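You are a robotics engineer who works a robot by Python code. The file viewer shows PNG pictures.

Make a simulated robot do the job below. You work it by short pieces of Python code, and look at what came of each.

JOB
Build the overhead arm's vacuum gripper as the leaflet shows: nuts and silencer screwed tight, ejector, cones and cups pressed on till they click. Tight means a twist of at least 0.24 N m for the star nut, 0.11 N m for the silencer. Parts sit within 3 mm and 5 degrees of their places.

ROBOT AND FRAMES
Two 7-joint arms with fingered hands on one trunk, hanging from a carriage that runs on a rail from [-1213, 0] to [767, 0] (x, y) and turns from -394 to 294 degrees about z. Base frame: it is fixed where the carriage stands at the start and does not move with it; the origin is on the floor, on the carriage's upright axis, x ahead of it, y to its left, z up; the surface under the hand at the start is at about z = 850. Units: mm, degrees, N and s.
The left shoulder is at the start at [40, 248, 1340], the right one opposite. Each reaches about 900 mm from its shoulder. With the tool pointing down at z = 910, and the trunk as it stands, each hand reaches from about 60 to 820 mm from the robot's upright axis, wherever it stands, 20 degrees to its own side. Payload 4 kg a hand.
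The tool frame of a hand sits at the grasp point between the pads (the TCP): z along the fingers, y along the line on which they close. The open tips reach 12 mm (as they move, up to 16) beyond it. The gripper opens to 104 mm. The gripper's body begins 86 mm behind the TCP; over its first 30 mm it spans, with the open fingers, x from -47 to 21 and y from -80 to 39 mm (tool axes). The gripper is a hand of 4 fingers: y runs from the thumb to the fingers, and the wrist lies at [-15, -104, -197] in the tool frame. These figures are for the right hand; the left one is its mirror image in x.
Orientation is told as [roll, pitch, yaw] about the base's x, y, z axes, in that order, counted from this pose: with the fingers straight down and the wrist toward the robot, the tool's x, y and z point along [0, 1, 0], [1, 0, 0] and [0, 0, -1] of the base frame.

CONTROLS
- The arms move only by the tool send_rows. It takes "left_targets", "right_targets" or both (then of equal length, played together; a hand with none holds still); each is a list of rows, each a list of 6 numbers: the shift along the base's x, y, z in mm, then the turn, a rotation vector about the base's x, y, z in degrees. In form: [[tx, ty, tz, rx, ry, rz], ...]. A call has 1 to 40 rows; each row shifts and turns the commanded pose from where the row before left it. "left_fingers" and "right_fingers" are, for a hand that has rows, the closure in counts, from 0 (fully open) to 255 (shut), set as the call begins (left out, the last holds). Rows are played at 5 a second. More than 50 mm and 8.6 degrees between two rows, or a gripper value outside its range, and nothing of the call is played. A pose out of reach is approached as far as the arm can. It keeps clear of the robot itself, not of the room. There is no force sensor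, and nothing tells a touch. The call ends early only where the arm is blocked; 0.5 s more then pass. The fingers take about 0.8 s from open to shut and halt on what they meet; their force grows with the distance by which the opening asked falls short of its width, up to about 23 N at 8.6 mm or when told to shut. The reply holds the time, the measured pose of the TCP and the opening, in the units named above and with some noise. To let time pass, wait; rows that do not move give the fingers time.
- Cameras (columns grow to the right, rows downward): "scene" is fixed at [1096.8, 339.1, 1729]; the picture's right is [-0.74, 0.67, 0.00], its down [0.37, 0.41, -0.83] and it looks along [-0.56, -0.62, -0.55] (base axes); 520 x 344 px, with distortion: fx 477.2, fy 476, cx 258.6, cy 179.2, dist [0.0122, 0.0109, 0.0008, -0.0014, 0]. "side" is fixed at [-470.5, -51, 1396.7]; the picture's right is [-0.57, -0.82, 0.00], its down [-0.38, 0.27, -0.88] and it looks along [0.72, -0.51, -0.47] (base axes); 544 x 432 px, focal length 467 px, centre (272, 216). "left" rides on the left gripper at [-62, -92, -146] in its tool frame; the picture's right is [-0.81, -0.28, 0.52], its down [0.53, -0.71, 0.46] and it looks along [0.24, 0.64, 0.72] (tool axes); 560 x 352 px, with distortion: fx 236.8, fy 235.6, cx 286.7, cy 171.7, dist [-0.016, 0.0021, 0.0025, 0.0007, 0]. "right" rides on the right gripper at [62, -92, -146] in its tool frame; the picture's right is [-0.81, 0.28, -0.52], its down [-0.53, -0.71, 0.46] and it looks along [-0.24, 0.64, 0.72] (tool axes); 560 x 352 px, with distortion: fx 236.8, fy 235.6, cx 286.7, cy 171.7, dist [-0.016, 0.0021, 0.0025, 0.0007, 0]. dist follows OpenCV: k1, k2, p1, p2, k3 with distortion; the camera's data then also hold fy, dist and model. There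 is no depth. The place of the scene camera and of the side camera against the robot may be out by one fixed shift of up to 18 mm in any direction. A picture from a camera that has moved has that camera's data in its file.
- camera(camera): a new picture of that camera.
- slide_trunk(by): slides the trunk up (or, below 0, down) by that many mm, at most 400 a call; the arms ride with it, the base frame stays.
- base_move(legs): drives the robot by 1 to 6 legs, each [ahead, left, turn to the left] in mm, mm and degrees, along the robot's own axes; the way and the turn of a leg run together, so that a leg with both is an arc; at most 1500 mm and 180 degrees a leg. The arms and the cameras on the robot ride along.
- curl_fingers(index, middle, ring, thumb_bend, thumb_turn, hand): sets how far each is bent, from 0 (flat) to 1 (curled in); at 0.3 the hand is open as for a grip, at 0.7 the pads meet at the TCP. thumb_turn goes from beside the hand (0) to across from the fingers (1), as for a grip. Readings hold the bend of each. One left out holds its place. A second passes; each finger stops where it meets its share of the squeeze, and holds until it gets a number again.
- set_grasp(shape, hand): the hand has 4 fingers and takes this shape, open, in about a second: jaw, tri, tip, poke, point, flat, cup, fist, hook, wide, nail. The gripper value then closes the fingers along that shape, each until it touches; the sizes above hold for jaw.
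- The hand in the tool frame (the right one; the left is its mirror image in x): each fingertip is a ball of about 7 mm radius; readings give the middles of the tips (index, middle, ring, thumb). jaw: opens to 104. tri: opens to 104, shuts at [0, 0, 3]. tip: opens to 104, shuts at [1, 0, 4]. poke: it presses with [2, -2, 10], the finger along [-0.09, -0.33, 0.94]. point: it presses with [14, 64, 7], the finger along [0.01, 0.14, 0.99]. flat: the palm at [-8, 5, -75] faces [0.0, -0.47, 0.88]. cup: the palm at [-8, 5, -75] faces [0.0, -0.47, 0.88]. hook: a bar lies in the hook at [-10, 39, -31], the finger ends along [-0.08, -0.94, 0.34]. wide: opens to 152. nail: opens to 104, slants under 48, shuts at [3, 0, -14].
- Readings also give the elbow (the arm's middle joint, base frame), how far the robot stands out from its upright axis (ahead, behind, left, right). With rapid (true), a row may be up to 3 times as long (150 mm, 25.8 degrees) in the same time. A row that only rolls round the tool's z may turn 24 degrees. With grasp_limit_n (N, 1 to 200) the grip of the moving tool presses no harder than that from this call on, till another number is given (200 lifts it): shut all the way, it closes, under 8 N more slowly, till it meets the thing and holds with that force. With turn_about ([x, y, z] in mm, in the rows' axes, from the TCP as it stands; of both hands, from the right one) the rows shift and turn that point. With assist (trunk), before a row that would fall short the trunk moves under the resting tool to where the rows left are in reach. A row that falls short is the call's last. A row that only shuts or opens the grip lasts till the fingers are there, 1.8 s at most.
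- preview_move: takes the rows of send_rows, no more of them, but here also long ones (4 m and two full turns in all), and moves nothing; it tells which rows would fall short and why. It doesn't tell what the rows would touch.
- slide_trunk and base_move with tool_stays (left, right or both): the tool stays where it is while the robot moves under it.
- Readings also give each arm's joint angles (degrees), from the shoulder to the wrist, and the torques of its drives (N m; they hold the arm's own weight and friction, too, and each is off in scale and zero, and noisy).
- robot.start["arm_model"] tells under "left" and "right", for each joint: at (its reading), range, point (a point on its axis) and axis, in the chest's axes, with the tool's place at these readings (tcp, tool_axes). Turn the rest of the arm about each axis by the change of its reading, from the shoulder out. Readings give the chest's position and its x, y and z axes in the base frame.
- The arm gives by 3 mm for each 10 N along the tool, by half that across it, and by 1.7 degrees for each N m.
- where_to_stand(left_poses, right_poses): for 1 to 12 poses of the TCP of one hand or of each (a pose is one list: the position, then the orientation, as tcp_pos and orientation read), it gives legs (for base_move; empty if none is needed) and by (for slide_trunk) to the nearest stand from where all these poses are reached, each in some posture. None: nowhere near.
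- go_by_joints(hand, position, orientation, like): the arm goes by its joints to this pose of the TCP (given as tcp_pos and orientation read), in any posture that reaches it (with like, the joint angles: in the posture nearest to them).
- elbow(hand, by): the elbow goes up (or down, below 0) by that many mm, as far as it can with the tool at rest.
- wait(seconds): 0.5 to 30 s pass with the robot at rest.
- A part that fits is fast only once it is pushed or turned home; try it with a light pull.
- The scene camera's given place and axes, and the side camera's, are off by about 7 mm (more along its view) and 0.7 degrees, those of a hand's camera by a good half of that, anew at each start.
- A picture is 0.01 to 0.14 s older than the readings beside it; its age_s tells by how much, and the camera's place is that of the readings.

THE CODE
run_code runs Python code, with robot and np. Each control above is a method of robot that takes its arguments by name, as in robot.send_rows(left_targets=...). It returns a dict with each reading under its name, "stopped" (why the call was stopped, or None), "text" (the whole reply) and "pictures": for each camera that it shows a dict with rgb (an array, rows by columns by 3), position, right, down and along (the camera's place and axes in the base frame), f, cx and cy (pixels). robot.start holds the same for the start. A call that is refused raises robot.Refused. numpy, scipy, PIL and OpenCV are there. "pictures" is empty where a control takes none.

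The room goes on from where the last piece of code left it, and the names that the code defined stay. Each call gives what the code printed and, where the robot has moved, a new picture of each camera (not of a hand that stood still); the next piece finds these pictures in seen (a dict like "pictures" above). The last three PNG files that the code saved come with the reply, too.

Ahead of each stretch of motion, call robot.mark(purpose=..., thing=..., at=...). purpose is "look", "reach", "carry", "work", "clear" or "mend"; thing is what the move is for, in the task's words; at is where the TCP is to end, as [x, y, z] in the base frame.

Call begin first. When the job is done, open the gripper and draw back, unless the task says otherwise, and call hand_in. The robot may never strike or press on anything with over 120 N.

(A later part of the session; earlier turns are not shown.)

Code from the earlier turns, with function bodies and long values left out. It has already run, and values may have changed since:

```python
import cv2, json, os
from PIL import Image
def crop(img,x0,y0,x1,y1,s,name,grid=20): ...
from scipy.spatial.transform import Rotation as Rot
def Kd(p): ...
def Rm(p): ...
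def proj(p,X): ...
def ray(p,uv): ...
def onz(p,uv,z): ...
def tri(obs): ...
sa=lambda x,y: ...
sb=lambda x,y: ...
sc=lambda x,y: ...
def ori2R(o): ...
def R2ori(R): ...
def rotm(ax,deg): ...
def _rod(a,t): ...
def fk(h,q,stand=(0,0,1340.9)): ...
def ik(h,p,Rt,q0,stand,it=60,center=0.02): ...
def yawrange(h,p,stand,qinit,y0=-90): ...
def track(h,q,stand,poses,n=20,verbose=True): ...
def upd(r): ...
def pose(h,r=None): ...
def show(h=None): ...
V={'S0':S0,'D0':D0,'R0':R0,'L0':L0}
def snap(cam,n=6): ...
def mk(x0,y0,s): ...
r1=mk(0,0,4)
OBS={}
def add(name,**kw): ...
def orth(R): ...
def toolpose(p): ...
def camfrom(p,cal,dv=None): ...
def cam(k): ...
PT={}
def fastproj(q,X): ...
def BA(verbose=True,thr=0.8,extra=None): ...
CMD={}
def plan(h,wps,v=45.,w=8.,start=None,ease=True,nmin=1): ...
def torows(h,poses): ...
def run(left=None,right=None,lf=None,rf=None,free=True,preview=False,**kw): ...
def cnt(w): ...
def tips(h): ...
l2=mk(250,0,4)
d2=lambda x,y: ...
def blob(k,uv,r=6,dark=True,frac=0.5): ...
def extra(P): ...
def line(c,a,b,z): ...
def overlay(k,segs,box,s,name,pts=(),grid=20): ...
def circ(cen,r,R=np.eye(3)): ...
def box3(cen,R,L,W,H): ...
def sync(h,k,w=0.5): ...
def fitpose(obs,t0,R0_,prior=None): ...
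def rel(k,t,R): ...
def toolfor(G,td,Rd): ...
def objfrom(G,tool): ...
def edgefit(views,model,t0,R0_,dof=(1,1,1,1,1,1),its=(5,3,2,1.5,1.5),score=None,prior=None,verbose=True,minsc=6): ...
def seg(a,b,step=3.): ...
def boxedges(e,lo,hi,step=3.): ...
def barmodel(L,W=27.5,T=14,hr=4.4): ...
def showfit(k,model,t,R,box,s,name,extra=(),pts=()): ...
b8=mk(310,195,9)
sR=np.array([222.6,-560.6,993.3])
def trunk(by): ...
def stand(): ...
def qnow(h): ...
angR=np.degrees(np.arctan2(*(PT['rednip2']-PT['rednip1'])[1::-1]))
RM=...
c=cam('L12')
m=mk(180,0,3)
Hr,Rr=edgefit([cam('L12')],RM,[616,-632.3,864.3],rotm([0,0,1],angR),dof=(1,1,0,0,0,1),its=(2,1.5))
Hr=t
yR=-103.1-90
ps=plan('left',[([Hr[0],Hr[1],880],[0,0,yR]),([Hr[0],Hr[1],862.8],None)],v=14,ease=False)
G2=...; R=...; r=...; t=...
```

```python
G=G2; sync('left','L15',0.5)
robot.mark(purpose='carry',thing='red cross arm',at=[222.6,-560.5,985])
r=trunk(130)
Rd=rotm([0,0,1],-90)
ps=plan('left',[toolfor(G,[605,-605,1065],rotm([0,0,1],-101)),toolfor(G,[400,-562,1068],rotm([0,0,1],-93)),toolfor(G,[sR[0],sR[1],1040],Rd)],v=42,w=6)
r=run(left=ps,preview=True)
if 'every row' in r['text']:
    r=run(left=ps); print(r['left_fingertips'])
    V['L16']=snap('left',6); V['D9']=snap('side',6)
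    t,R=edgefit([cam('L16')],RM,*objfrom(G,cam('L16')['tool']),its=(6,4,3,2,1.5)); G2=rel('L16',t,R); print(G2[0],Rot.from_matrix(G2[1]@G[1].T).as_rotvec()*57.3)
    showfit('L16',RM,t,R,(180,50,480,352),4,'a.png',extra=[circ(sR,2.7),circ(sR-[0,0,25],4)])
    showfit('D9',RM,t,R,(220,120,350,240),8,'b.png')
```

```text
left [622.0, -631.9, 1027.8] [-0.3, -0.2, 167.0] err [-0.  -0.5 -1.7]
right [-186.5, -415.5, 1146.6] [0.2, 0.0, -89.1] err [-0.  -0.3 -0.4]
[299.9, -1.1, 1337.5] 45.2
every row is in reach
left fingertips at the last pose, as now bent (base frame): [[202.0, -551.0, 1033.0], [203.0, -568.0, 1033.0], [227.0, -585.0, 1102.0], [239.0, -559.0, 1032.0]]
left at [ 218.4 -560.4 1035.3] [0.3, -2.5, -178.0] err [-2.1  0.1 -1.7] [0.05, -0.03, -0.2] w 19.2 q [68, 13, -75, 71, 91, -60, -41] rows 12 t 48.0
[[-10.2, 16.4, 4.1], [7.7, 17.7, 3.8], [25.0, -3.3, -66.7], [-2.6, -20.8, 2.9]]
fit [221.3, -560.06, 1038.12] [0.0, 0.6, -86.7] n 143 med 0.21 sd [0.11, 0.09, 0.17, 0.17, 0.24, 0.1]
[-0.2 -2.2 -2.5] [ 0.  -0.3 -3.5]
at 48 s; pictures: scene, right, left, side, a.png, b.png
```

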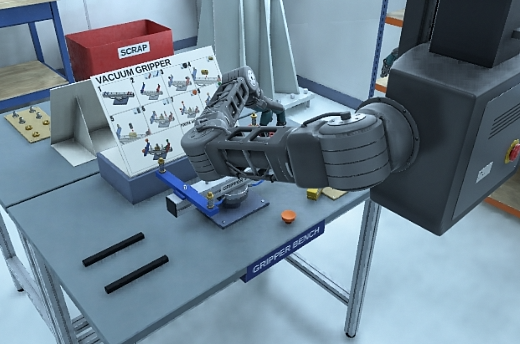

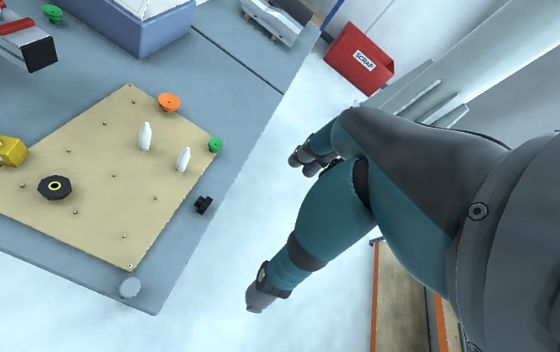

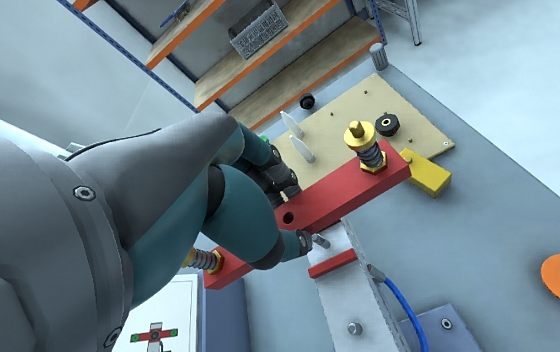

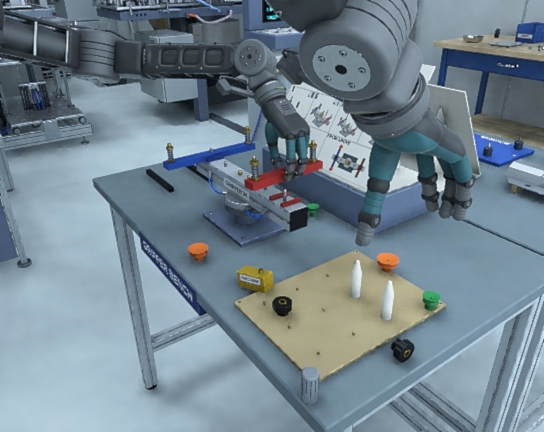

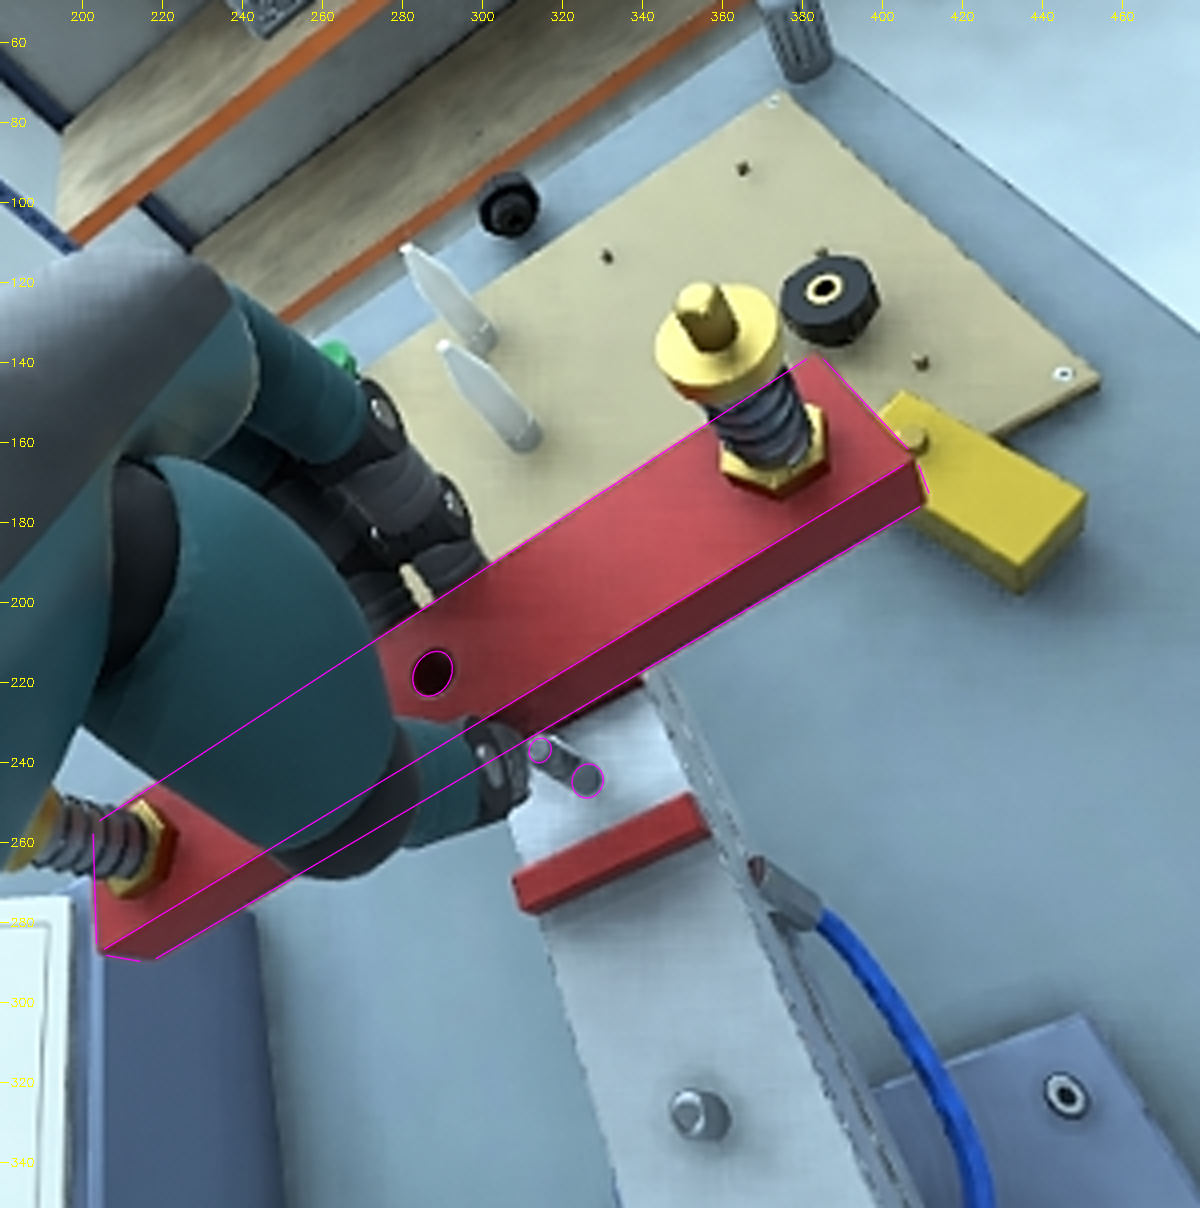

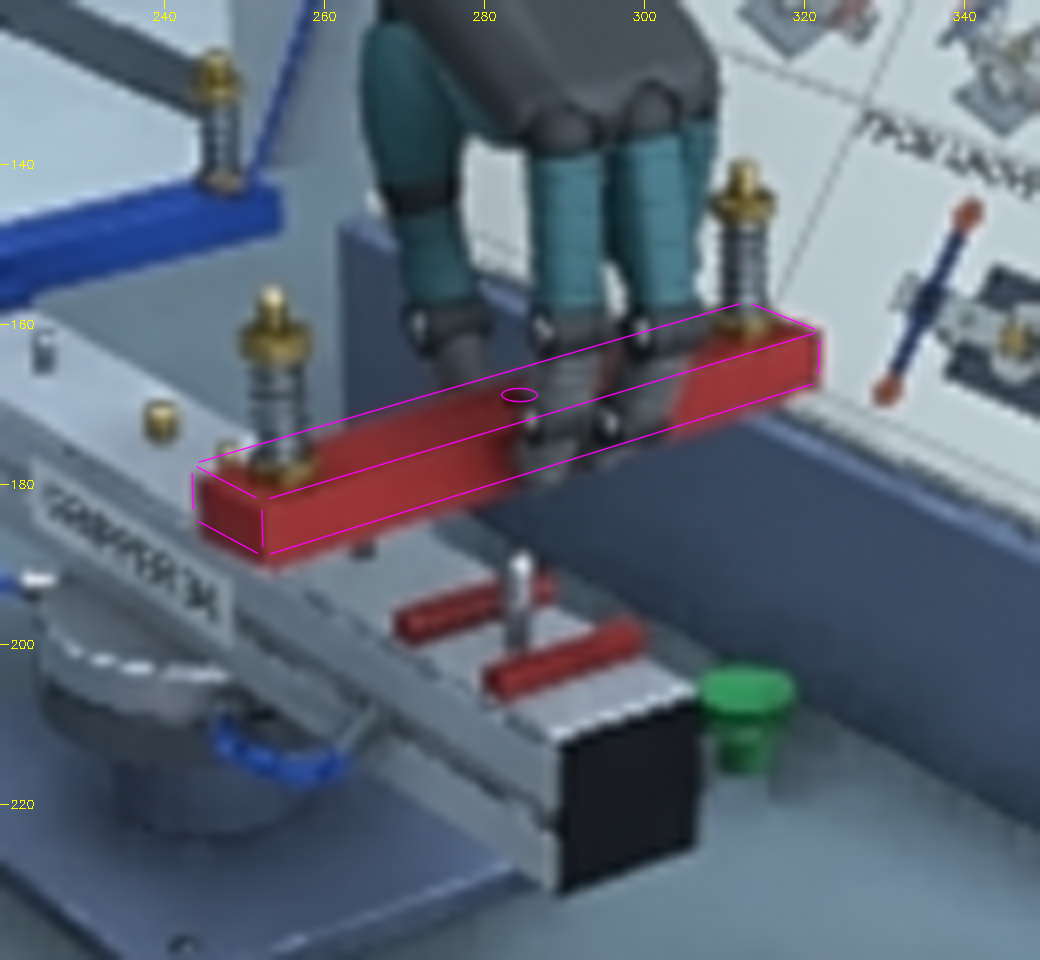

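```python
m=mk(180,50,4)
add('screw2',L16=blob('L16',m(1066,1096),3)); add('bs2',L16=m(1064,374)); add('nut1',L16=m(825,288)); add('peg3',L16=m(607,255)); add('peg5',L16=m(921,359)); add('cone1',L16=m(445,345)); add('cone2',L16=m(408,248)); add('pinR',L16=m(689,1112)); add('studR_top',L16=m(539,749)); add('ejtop',L16=m(911,433))
add('bs3',L16=m(774,101),R1=r1(520,1064))
BA(extra=extra,verbose=False)
for k in ('studR_top','pinR','nut1','screw2'): print(k,PT[k],{v:np.round(proj(cam(v),PT[k])[0]-uv,1).tolist() for v,uv in OBS[k].items()})
t,R=edgefit([cam('L16'),cam('D9')],RM,t,R,its=(3,2,1.5,1.5)); G=rel('L16',t,R); print(G[0])
showfit('L16',RM,t,R,(180,50,480,352),4,'a.png',extra=[circ(sR,2.7),circ(sR-[0,0,25],4)])
showfit('D9',RM,t,R,(220,120,350,240),8,'b.png',extra=[circ(sR,2.7),circ(sR-[0,0,25],4)])
print(cam('L16')['tool'][0]-CMD['left'][0])
```

```text
cost 83.1 n 252
scene [-14.54, 0.88, -11.05, 0.71, 0.18, 0.59] sd [2.69, 2.93, 4.43, 0.17, 0.12, 0.12]
side [-0.38, 2.74, -12.51, 0.25, -0.56, -0.04] sd [1.29, 1.41, 2.49, 0.1, 0.07, 0.07]
left [0.89, 1.09, -0.51, 0.08, -0.04, -0.18] sd [0.44, 0.43, 1.7, 0.07, 0.06, 0.07]
right [-1.44, -0.61, -0.54, -0.05, 0.03, 0.45] sd [1.16, 0.9, 1.78, 0.12, 0.14, 0.08]
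studR_top [ 222.4 -560.9  993.2] {'S0': [-0.1, -0.8], 'D0': [-0.4, 0.6], 'L1': [0.1, 0.2], 'L16': [-0.2, 0.1]}
pinR [ 292.  -560.6  978.8] {'S0': [0.1, -0.3], 'D0': [0.2, -0.0], 'L1': [-0.1, 0.2], 'L8': [-0.4, -0.0], 'L16': [0.1, -0.0]}
nut1 [  49.7 -428.7  881.2] {'D0': [-0.1, 0.2], 'R1': [-0.1, -0.1], 'L1': [-0.1, -0.2], 'L8': [-0.2, 0.1], 'L16': [0.1, -0.2]}
screw2 [ 302.5 -506.   861.5] {'S0': [-0.3, 0.3], 'D0': [0.1, 0.0], 'R0': [-0.1, -0.1], 'L1': [0.1, -0.2], 'L16': [-0.0, -0.0]}
fit [220.8, -559.85, 1036.99] [-0.8, -0.3, -86.2] n 316 med 0.39 sd [0.06, 0.09, 0.08, 0.09, 0.24, 0.06]
[-0.3 -1.5 -1.3]
[-1.2  0.3 -1.3]
at 48 s; pictures: a.png, b.png
```

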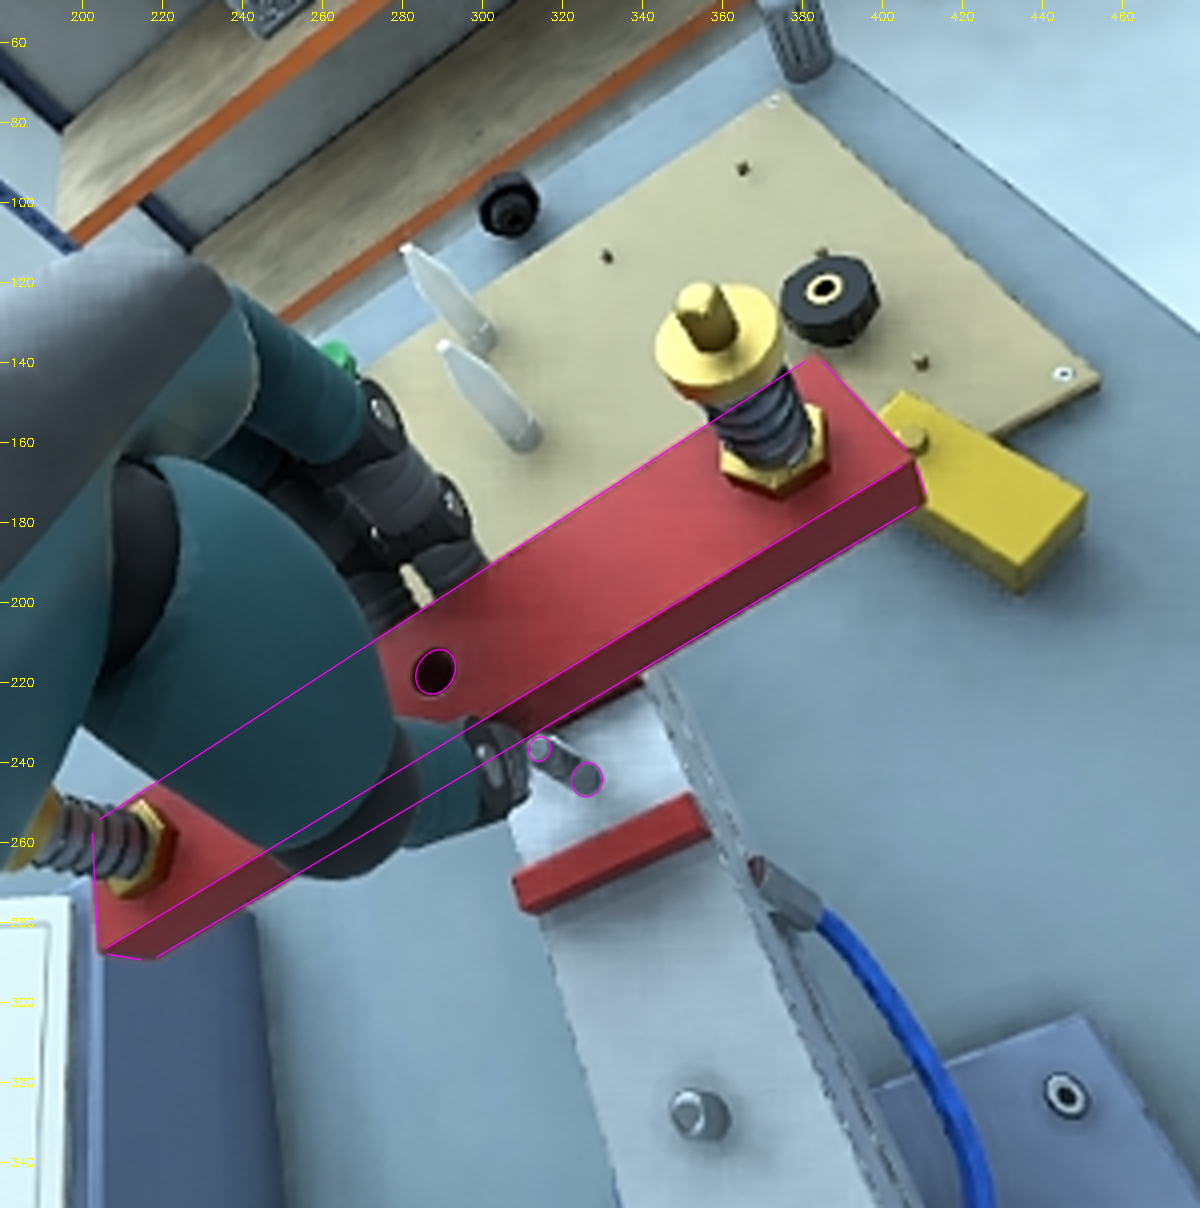

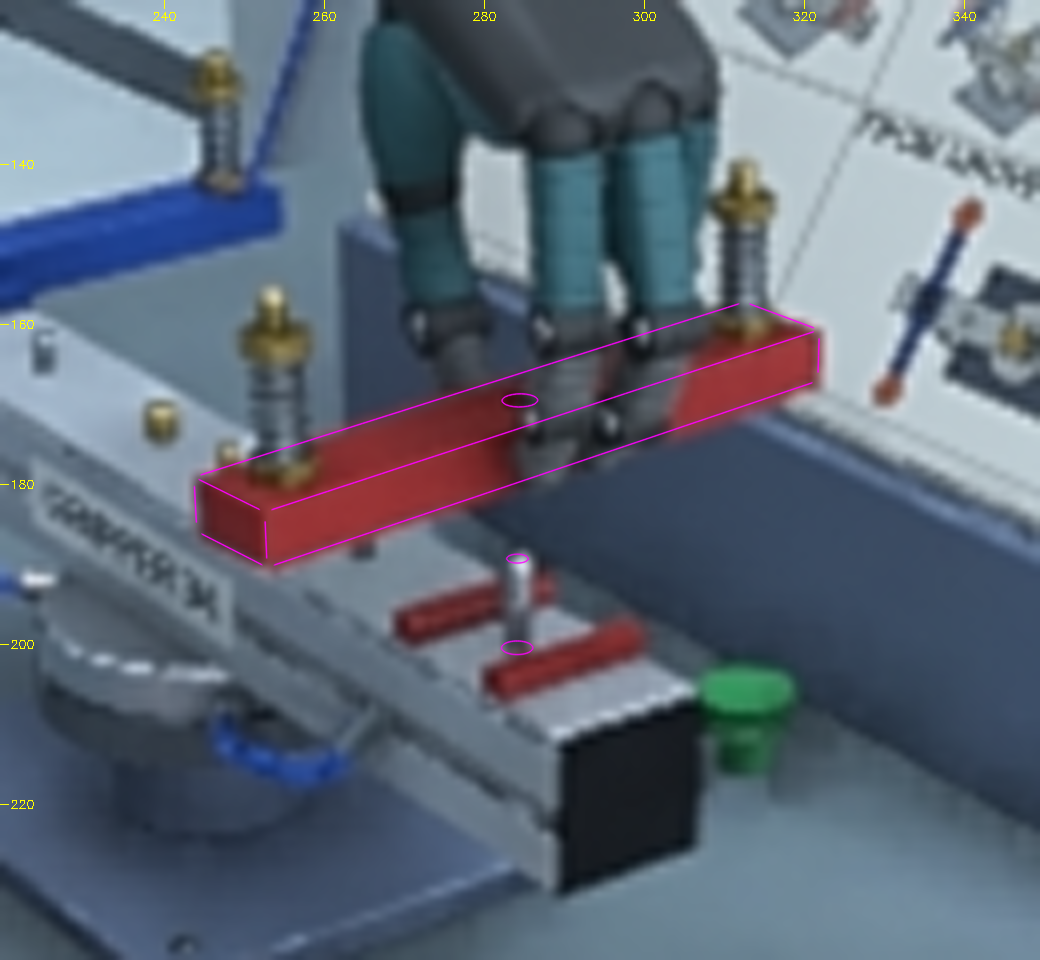

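```python
sR=np.array([222.4,-560.7,993.2]); sB=np.array([532.1,-560.4,993.2])
RM=barmodel(179,28)
def holefix(k,t,R,r=8):
    c=cam(k); uv=blob(k,proj(c,t)[0],r); return onz(c,uv,t[2])
t=holefix('L16',t,R); print(t); G=rel('L16',t,R); sync('left','L16',0.8)
r=run(left=plan('left',[toolfor(G,sR+[0,0,18],Rd)],v=12,w=3))
V['L17']=snap('left',6); V['D10']=snap('side',6)
t,R=edgefit([cam('L17'),cam('D10')],RM,*objfrom(G,cam('L17')['tool']),its=(3,2,1.5,1.5)); t=holefix('L17',t,R); print('hole bottom',t+R@[0,0,-14]-sR)
showfit('L17',RM,t,R,(180,50,480,352),4,'a.png',extra=[circ(sR,2.7),circ(sR-[0,0,25],4),circ(PT['pinR'],3)],pts=[PT[k] for k in('screw2','bs2','nut1')])
showfit('D10',RM,t,R,(220,120,350,240),8,'b.png',extra=[circ(sR,2.7),circ(sR-[0,0,25],4)])
print(cam('L17')['tool'][0]-CMD['left'][0])
```

```text
[ 220.7 -560.3 1037. ]
left at [ 221.6 -560.1 1010.5] [-0.1, -1.7, 178.5] err [0.6 0.5 0.6] [0.03, 0.0, 0.25] w 19.2 q [67, 12, -76, 66, 94, -61, -48] rows 4 t 49.1
fit [223.0, -560.74, 1010.93] [0.1, 0.1, -90.5] n 295 med 0.49 sd [0.06, 0.1, 0.1, 0.09, 0.33, 0.06]
hole bottom [ 0.5 -0.2  3.7]
[0.9 0.4 0.4]
at 49 s; pictures: scene, left, side, a.png, b.png
```

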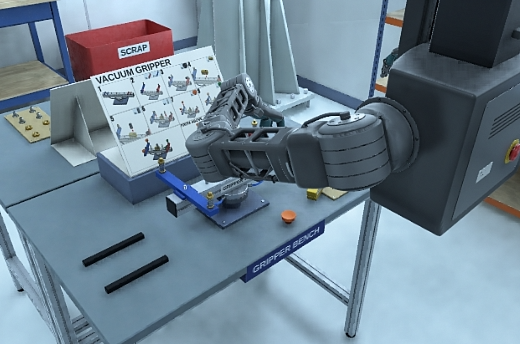

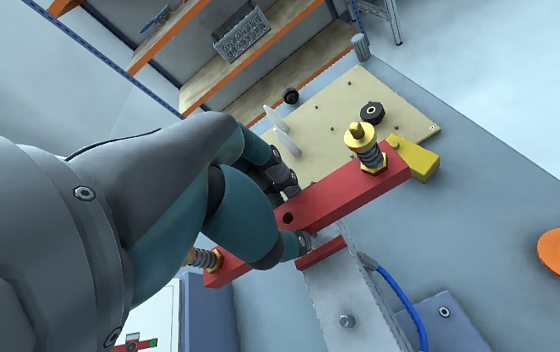

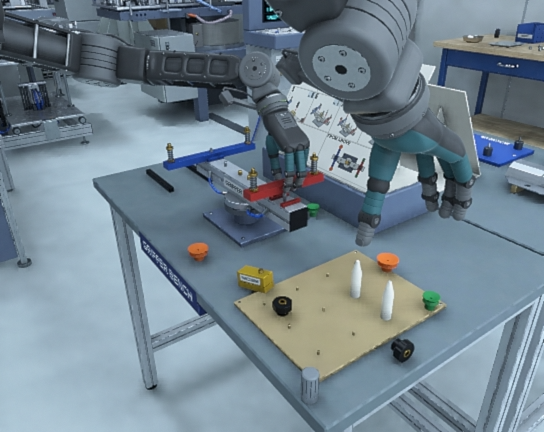

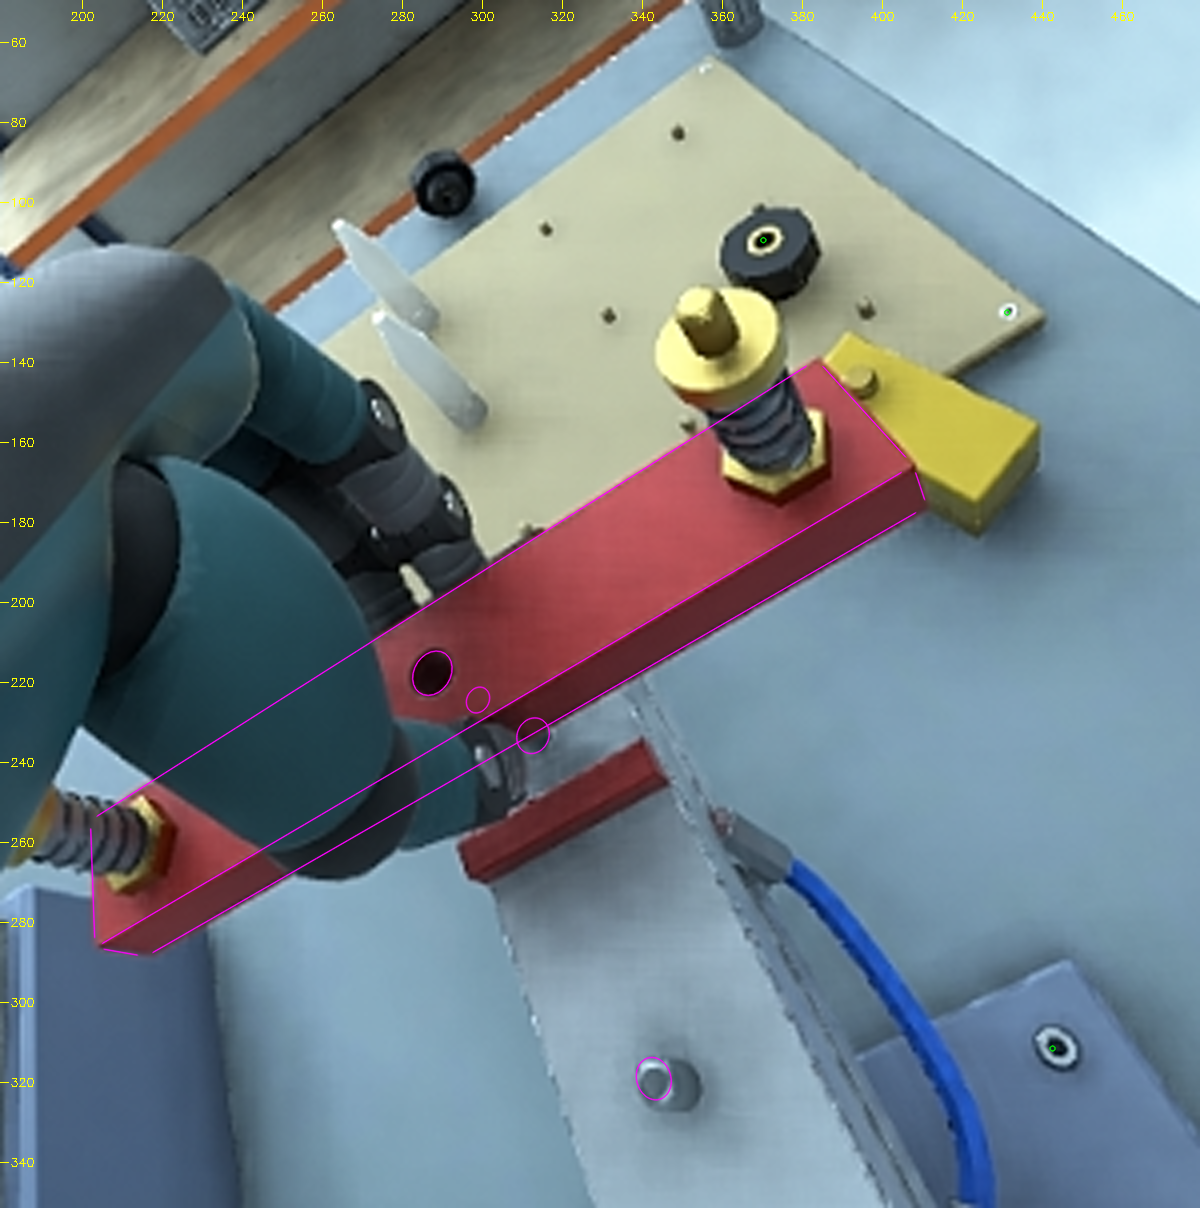

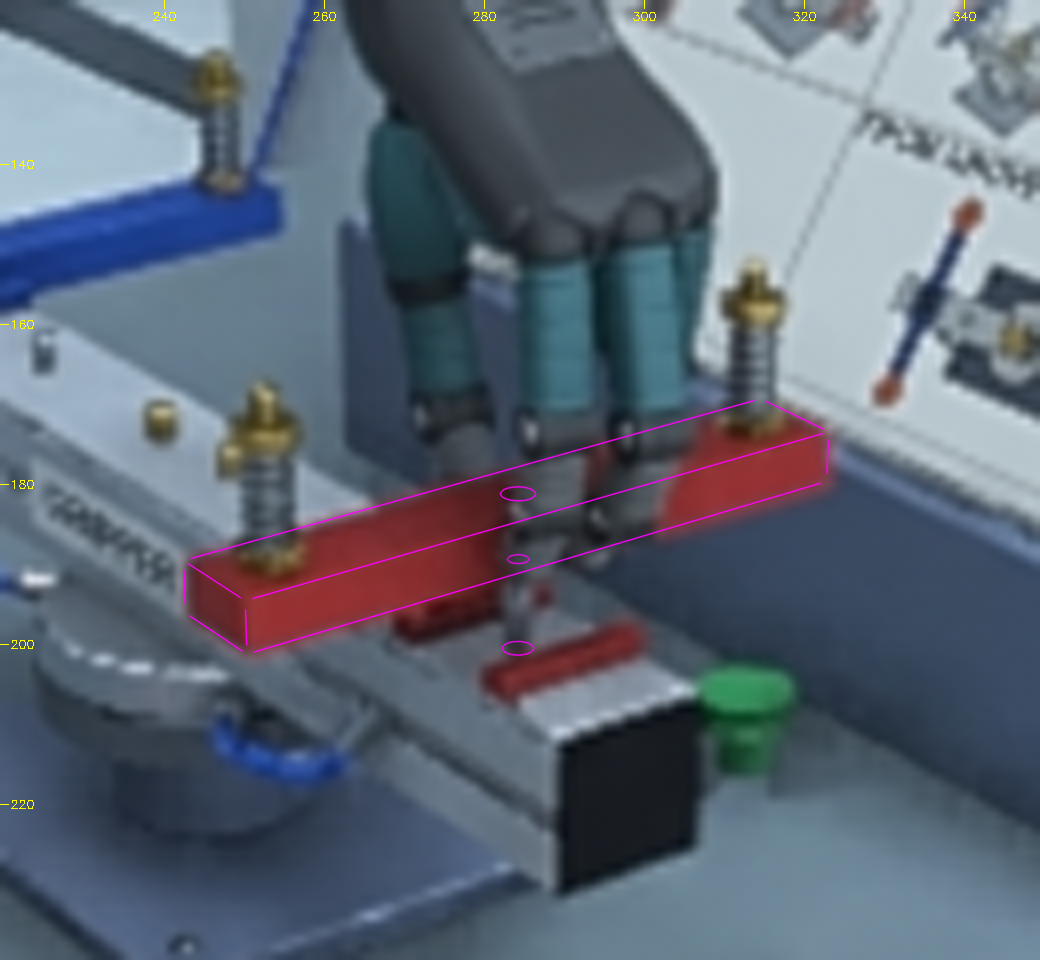

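```python
p,Rc=CMD['left']; Rc2=rotm([0,0,1],0.4)@Rc
r=run(left=plan('left',[(p+[-0.2,0.1,-4],Rc2),(p+[-0.2,0.1,-24],Rc2)],v=6,ease=False)); print(r['left_fingertips'],r['left_joint torques'])
V['L18']=snap('left',4); V['D11']=snap('side',4)
t,R=edgefit([cam('L18'),cam('D11')],RM,*objfrom(G,cam('L18')['tool']),its=(3,2,1.5,1.5))
showfit('L18',RM,t,R,(180,100,440,320),4,'a.png')
```

```text
left at [ 219.6 -561.2  991.3] [-0.1, -1.6, 178.5] err [-1.2 -0.7  5.4] [0.03, -0.1, -0.15] w 19.2 q [66, 11, -76, 64, 93, -60, -49] rows 5 t 50.3
[[-10.2, 16.4, 4.1], [7.7, 17.7, 3.8], [25.0, -3.3, -66.7], [-1.9, -20.1, 3.1]] [17.43, -0.5, 6.7, 2.07, 0.08, 0.55, -0.15]
fit [221.81, -560.98, 991.31] [0.2, 0.8, -89.9] n 309 med 0.5 sd [0.06, 0.11, 0.09, 0.09, 0.27, 0.06]
at 50 s; pictures: scene, left, side, a.png
```

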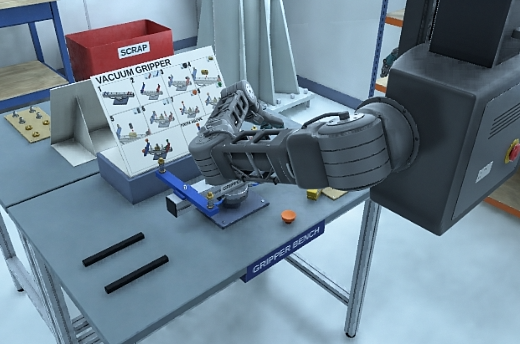

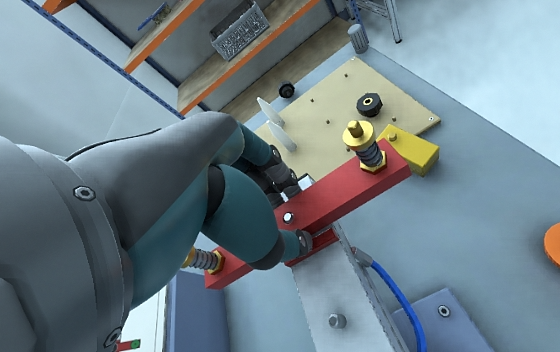

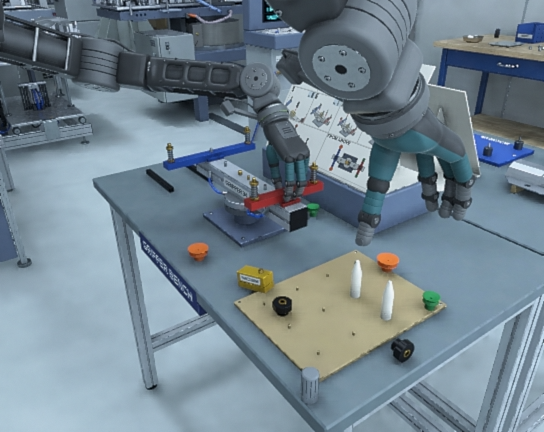

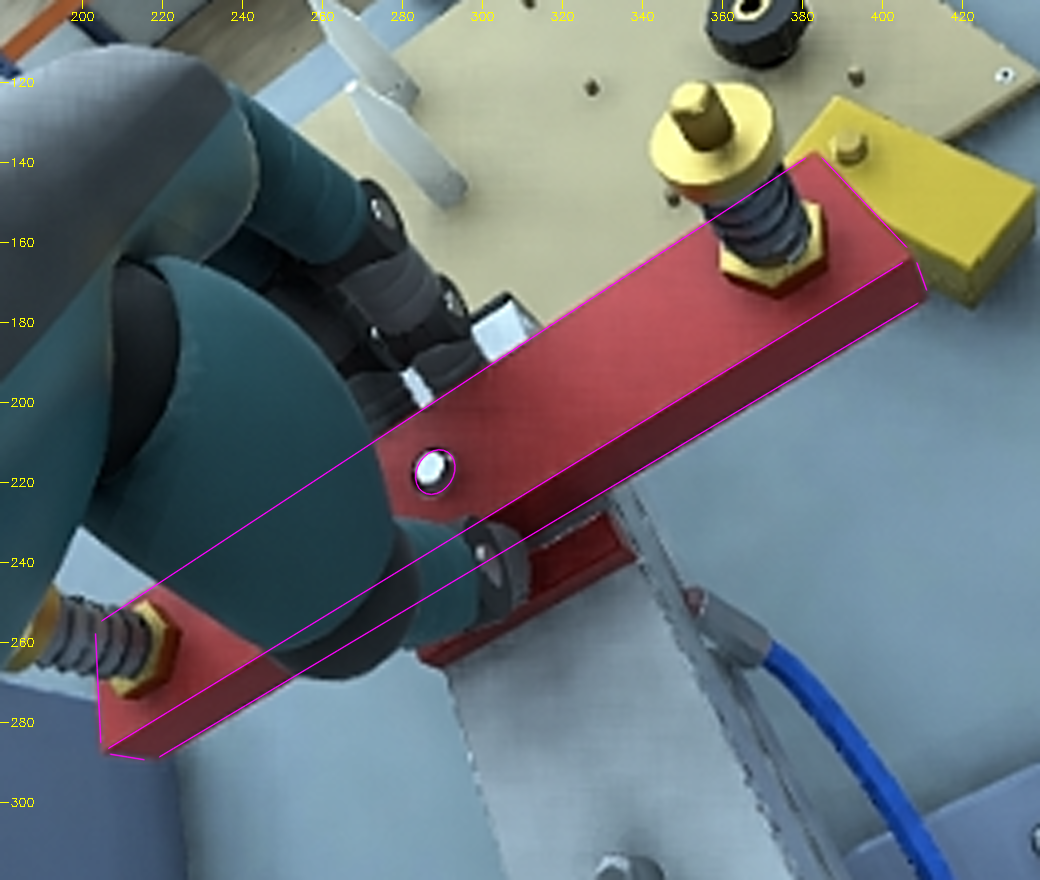

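```python
p,Rc=CMD['left']
robot.mark(purpose='clear',thing='red cross arm',at=[p[0],p[1],1030])
r=run(left=[(p+[0,0,4],Rc),(p+[0,0,5],Rc),(p+[0,0,6],Rc),(p+[0,0,20],Rc),(p+[0,0,45],Rc)],lf=cnt(56))
V['L19']=snap('left',6); V['D12']=snap('side',6)
t,R=edgefit([cam('L19'),cam('D12')],RM,[222.4,-560.7,983],Rd,its=(5,3,2,1.5,1.5))
showfit('L19',RM,t,R,(180,100,440,320),4,'a.png'); showfit('D12',RM,t,R,(220,120,350,240),8,'b.png')
```

```text
left at [ 223.  -560.9 1031.3] [0.2, -1.6, 178.5] err [ 2.2 -0.4  0.4] [-0.27, -0.09, -0.14] w 56.1 q [69, 12, -76, 68, 94, -62, -46] rows 5 t 51.8
fit [222.97, -560.32, 983.73] [1.3, -0.3, -89.7] n 305 med 0.37 sd [0.06, 0.09, 0.12, 0.1, 0.35, 0.06]
at 52 s; pictures: scene, left, side, a.png, b.png
```

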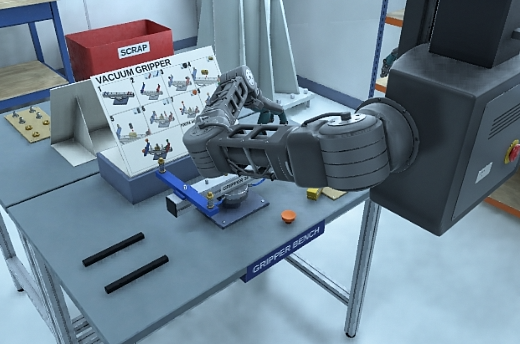

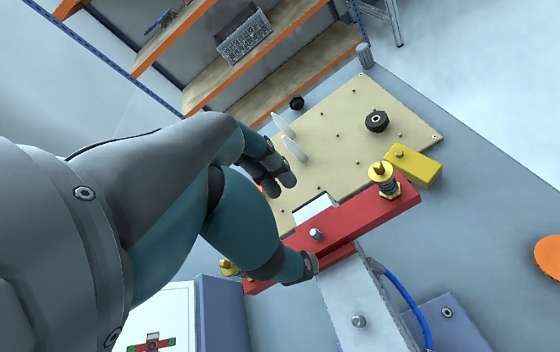

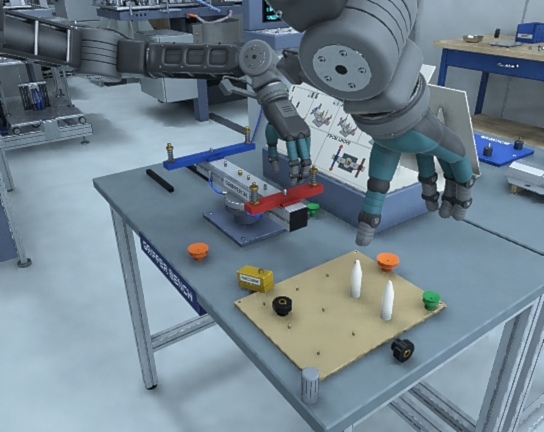

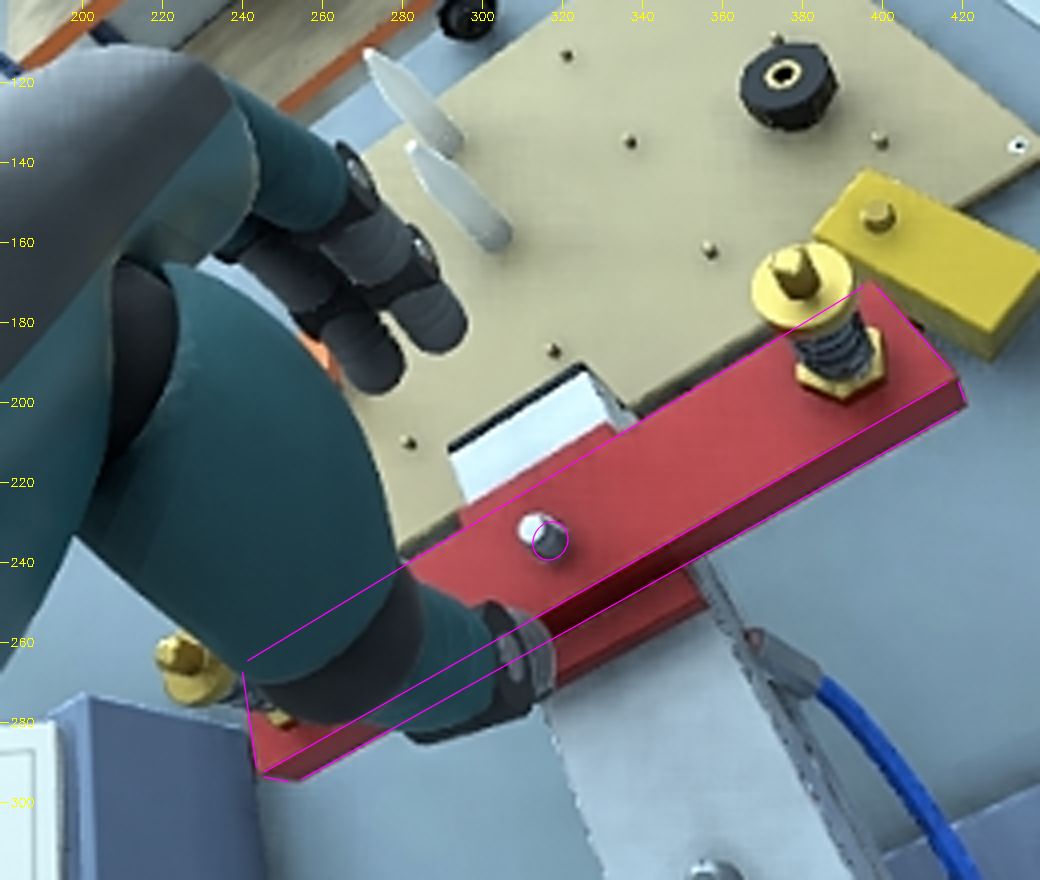

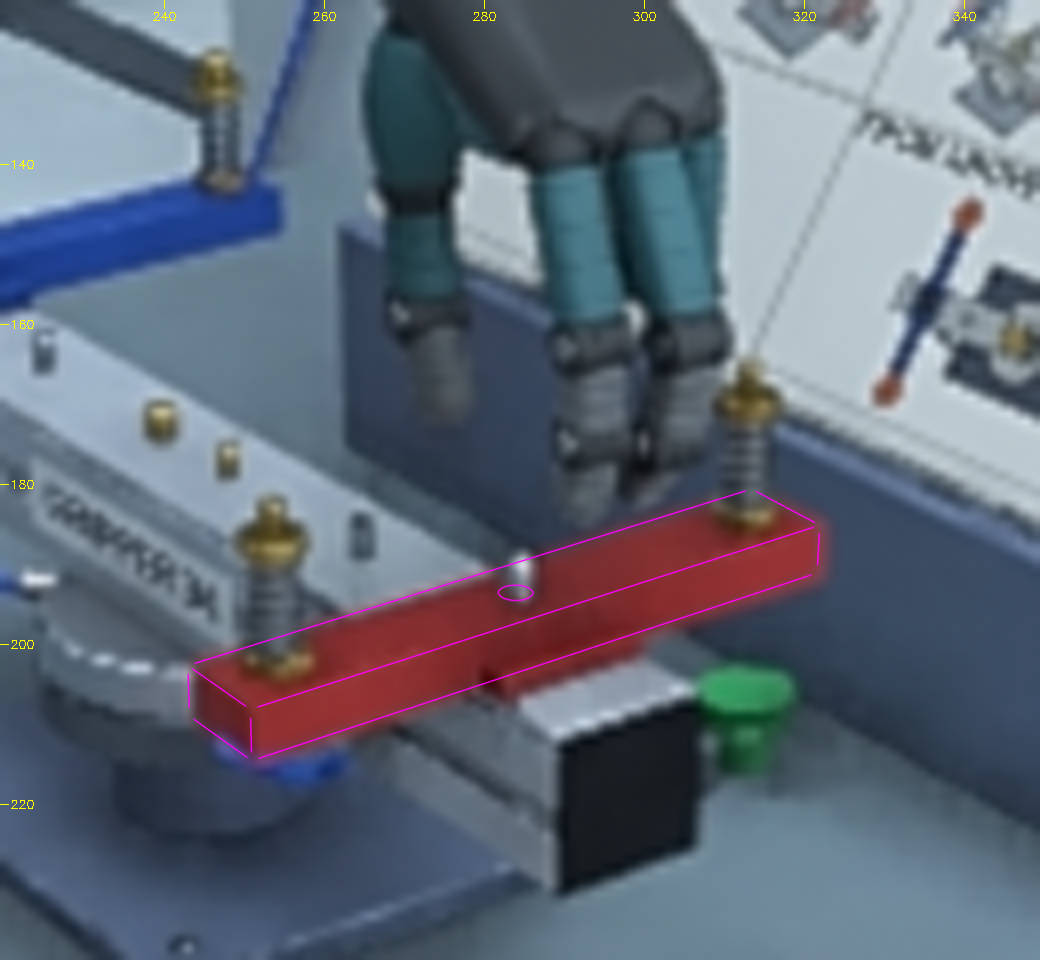

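```python
def patches(items,name,size=300,cols=4):
    "items: (view, centre3d, half-size mm, segs)"
    tiles=[]
    for k,X,hs,segs in items:
        c=cam(k); uv=proj(c,X)[0]; dep=(np.array(X)-c['position'])@c['along']; hp=hs*c['f']/dep; s=size/(2*hp)
        M=np.array([[s,0,size/2-s*uv[0]],[0,s,size/2-s*uv[1]]]); im=cv2.warpAffine(c['rgb'],M,(size,size),flags=cv2.INTER_CUBIC)
        im=(255*(im/255.)**0.75).astype(np.uint8)
        for sg in (segs(c) if callable(segs) else segs):
            q=proj(c,sg)*s+M[:,2]; cv2.polylines(im,[np.round(q*16).astype(np.int32)],False,(255,0,255),1,cv2.LINE_AA,4)
        cv2.putText(im,'%s c=%.1f,%.1f s=%.2f'%(k if isinstance(k,str) else '',uv[0],uv[1],s),(3,12),0,0.4,(255,255,0),1); tiles.append(im)
    while len(tiles)%cols: tiles.append(np.zeros_like(tiles[0]))
    Image.fromarray(np.vstack([np.hstack(tiles[i:i+cols]) for i in range(0,len(tiles),cols)])).save(name)
n1=PT['nut1']; n2=np.array([-141,-523,867.])
patches([(k,n1-[0,0,10],35,[]) for k in ('D0','R1','R2','L1','L8','L10','L16','L18')],'a.png')
patches([(k,n2,35,[]) for k in ('D0','R1','R2','S0','L8','L16','L17','L19')],'b.png')
```

```text
at 52 s; pictures: a.png, b.png
```

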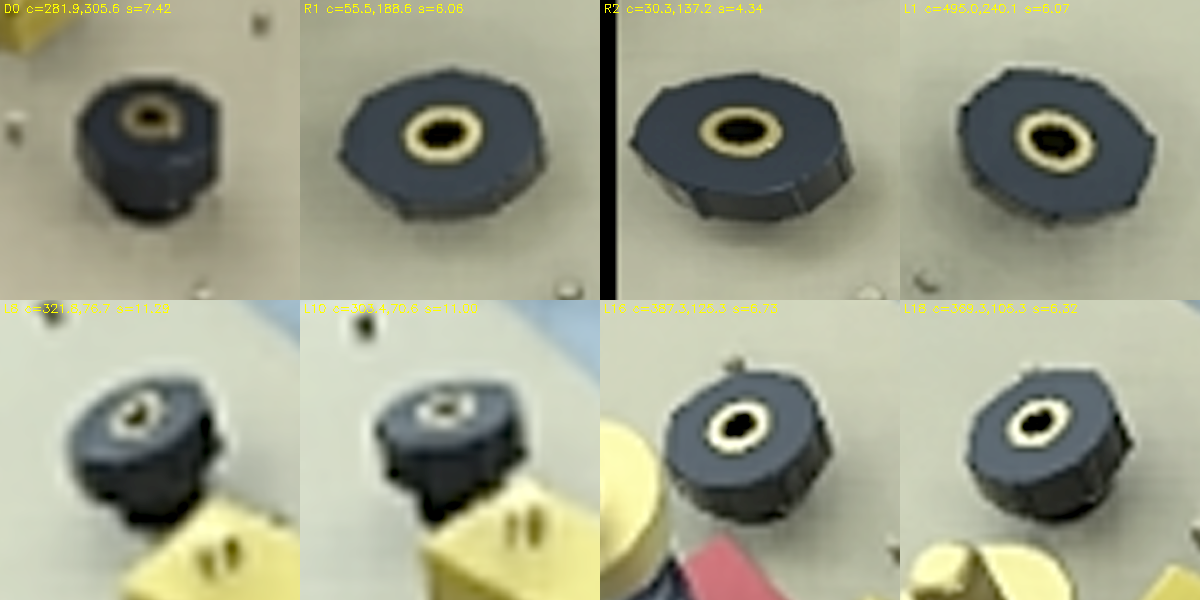

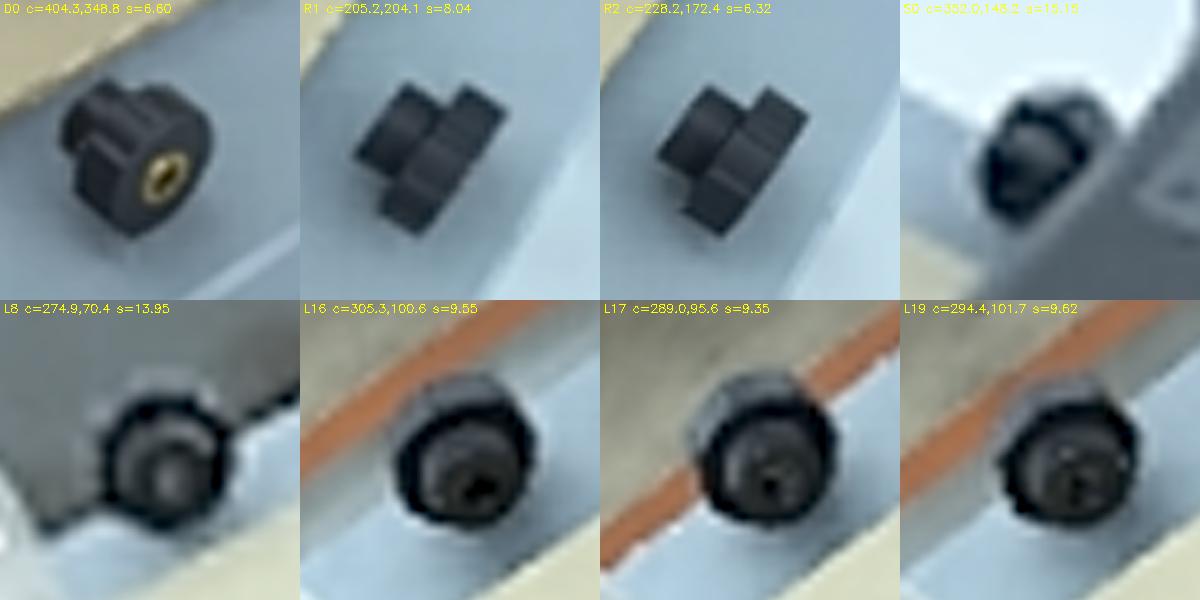

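```python
def revmodel(prof,marks=(),n=48,occl=None):
    """prof: [(r,z),...] from bottom to top (outer outline); marks: extra circles (r,z)"""
    prof=np.array(prof,float); zs=prof[:,1]+np.arange(len(prof))*1e-6; rs=prof[:,0]
    def inside(X):
        r=np.hypot(X[...,0],X[...,1]); return (X[...,2]>zs[0]+0.02)&(X[...,2]<zs[-1]-0.02)&(r<np.interp(X[...,2],zs,rs)-0.03)
    def vis(Pn,e):
        d=e-Pn; d/=np.linalg.norm(d,axis=1)[:,None]; s=np.r_[0.3,0.6,1:80:1.0]
        return ~inside(Pn[:,None]+s[None,:,None]*d[:,None]).any(1)
    def split(Pn,e):
        v=vis(Pn,e); out=[];cur=[]
        for p,ok in zip(Pn,v):
            if ok: cur.append(p)
            else:
                if len(cur)>=3: out.append(np.array(cur))
                cur=[]
        if len(cur)>=3: out.append(np.array(cur))
        return out
    def model(e):
        out=[]; a=np.linspace(0,2*np.pi,n+1)
        for r,z in list(prof)+list(marks):
            if r>0: out+=split(np.c_[r*np.cos(a),r*np.sin(a),z+0*a],e)
        rho=np.hypot(e[0],e[1]); ph=np.arctan2(e[1],e[0])
        for (r0,z0),(r1,z1) in zip(prof[:-1],prof[1:]):
            if z1-z0<1.5: continue
            k=(r1-r0)/(z1-z0); cs=(r0+k*(e[2]-z0))/rho
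            if abs(cs)<1:
                for sg in(1,-1):
                    th=ph+sg*np.arccos(cs); out+=split(seg([r0*np.cos(th),r0*np.sin(th),z0],[r1*np.cos(th),r1*np.sin(th),z1],1.5),e)
        return out
    return model
def msegs(model,t,R): return lambda c:[t+pl@R.T for pl in model(R.T@(c['position']-t))]
NUT=revmodel([(11,-26),(11,-13),(18.3,-13),(18.3,0)],marks=[(7,0),(4,0)])
ks=('D0','R1','R2','L1','L8','L10','L16','L18')
t1,R1_=edgefit([cam(k) for k in ks],NUT,n1,np.eye(3),dof=(1,1,1,0,0,0),its=(2,1.5))
patches([(k,n1-[0,0,10],35,msegs(NUT,t1,R1_)) for k in ks],'a.png')
ks=('D0','R1','R2','S0','L8','L16','L17','L19')
X,e=tri([(cam('D0'),np.array([404.3,348.8])+(np.array([164,176])-150)/6.6),(cam('R2'),np.array([228.2,172.4])+(np.array([165,177])-150)/6.32)]); print(X,e)
t2,R2_=edgefit([cam(k) for k in ks],NUT,X,rotm([0,1,0],-90),dof=(1,1,1,0,1,1),its=(3,2,1.5)); print(R2_[:,2].round(3).tolist())
patches([(k,n2,35,msegs(NUT,t2,R2_)) for k in ks],'b.png')
```

```text
fit [49.37, -428.83, 880.28] [0.0, 0.0, 0.0] n 1526 med 0.5 sd [0.04, 0.04, 0.05]
[-147.4 -520.3  865.1] [[-0.2, 0.1], [0.2, -0.2]]
fit [-147.14, -521.65, 863.65] [-179.8, -86.3, -179.7] n 1130 med 0.56 sd [0.08, 0.1, 0.11, 0.3, 0.29]
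[-0.998, -0.008, -0.064]
at 52 s; pictures: a.png, b.png
```

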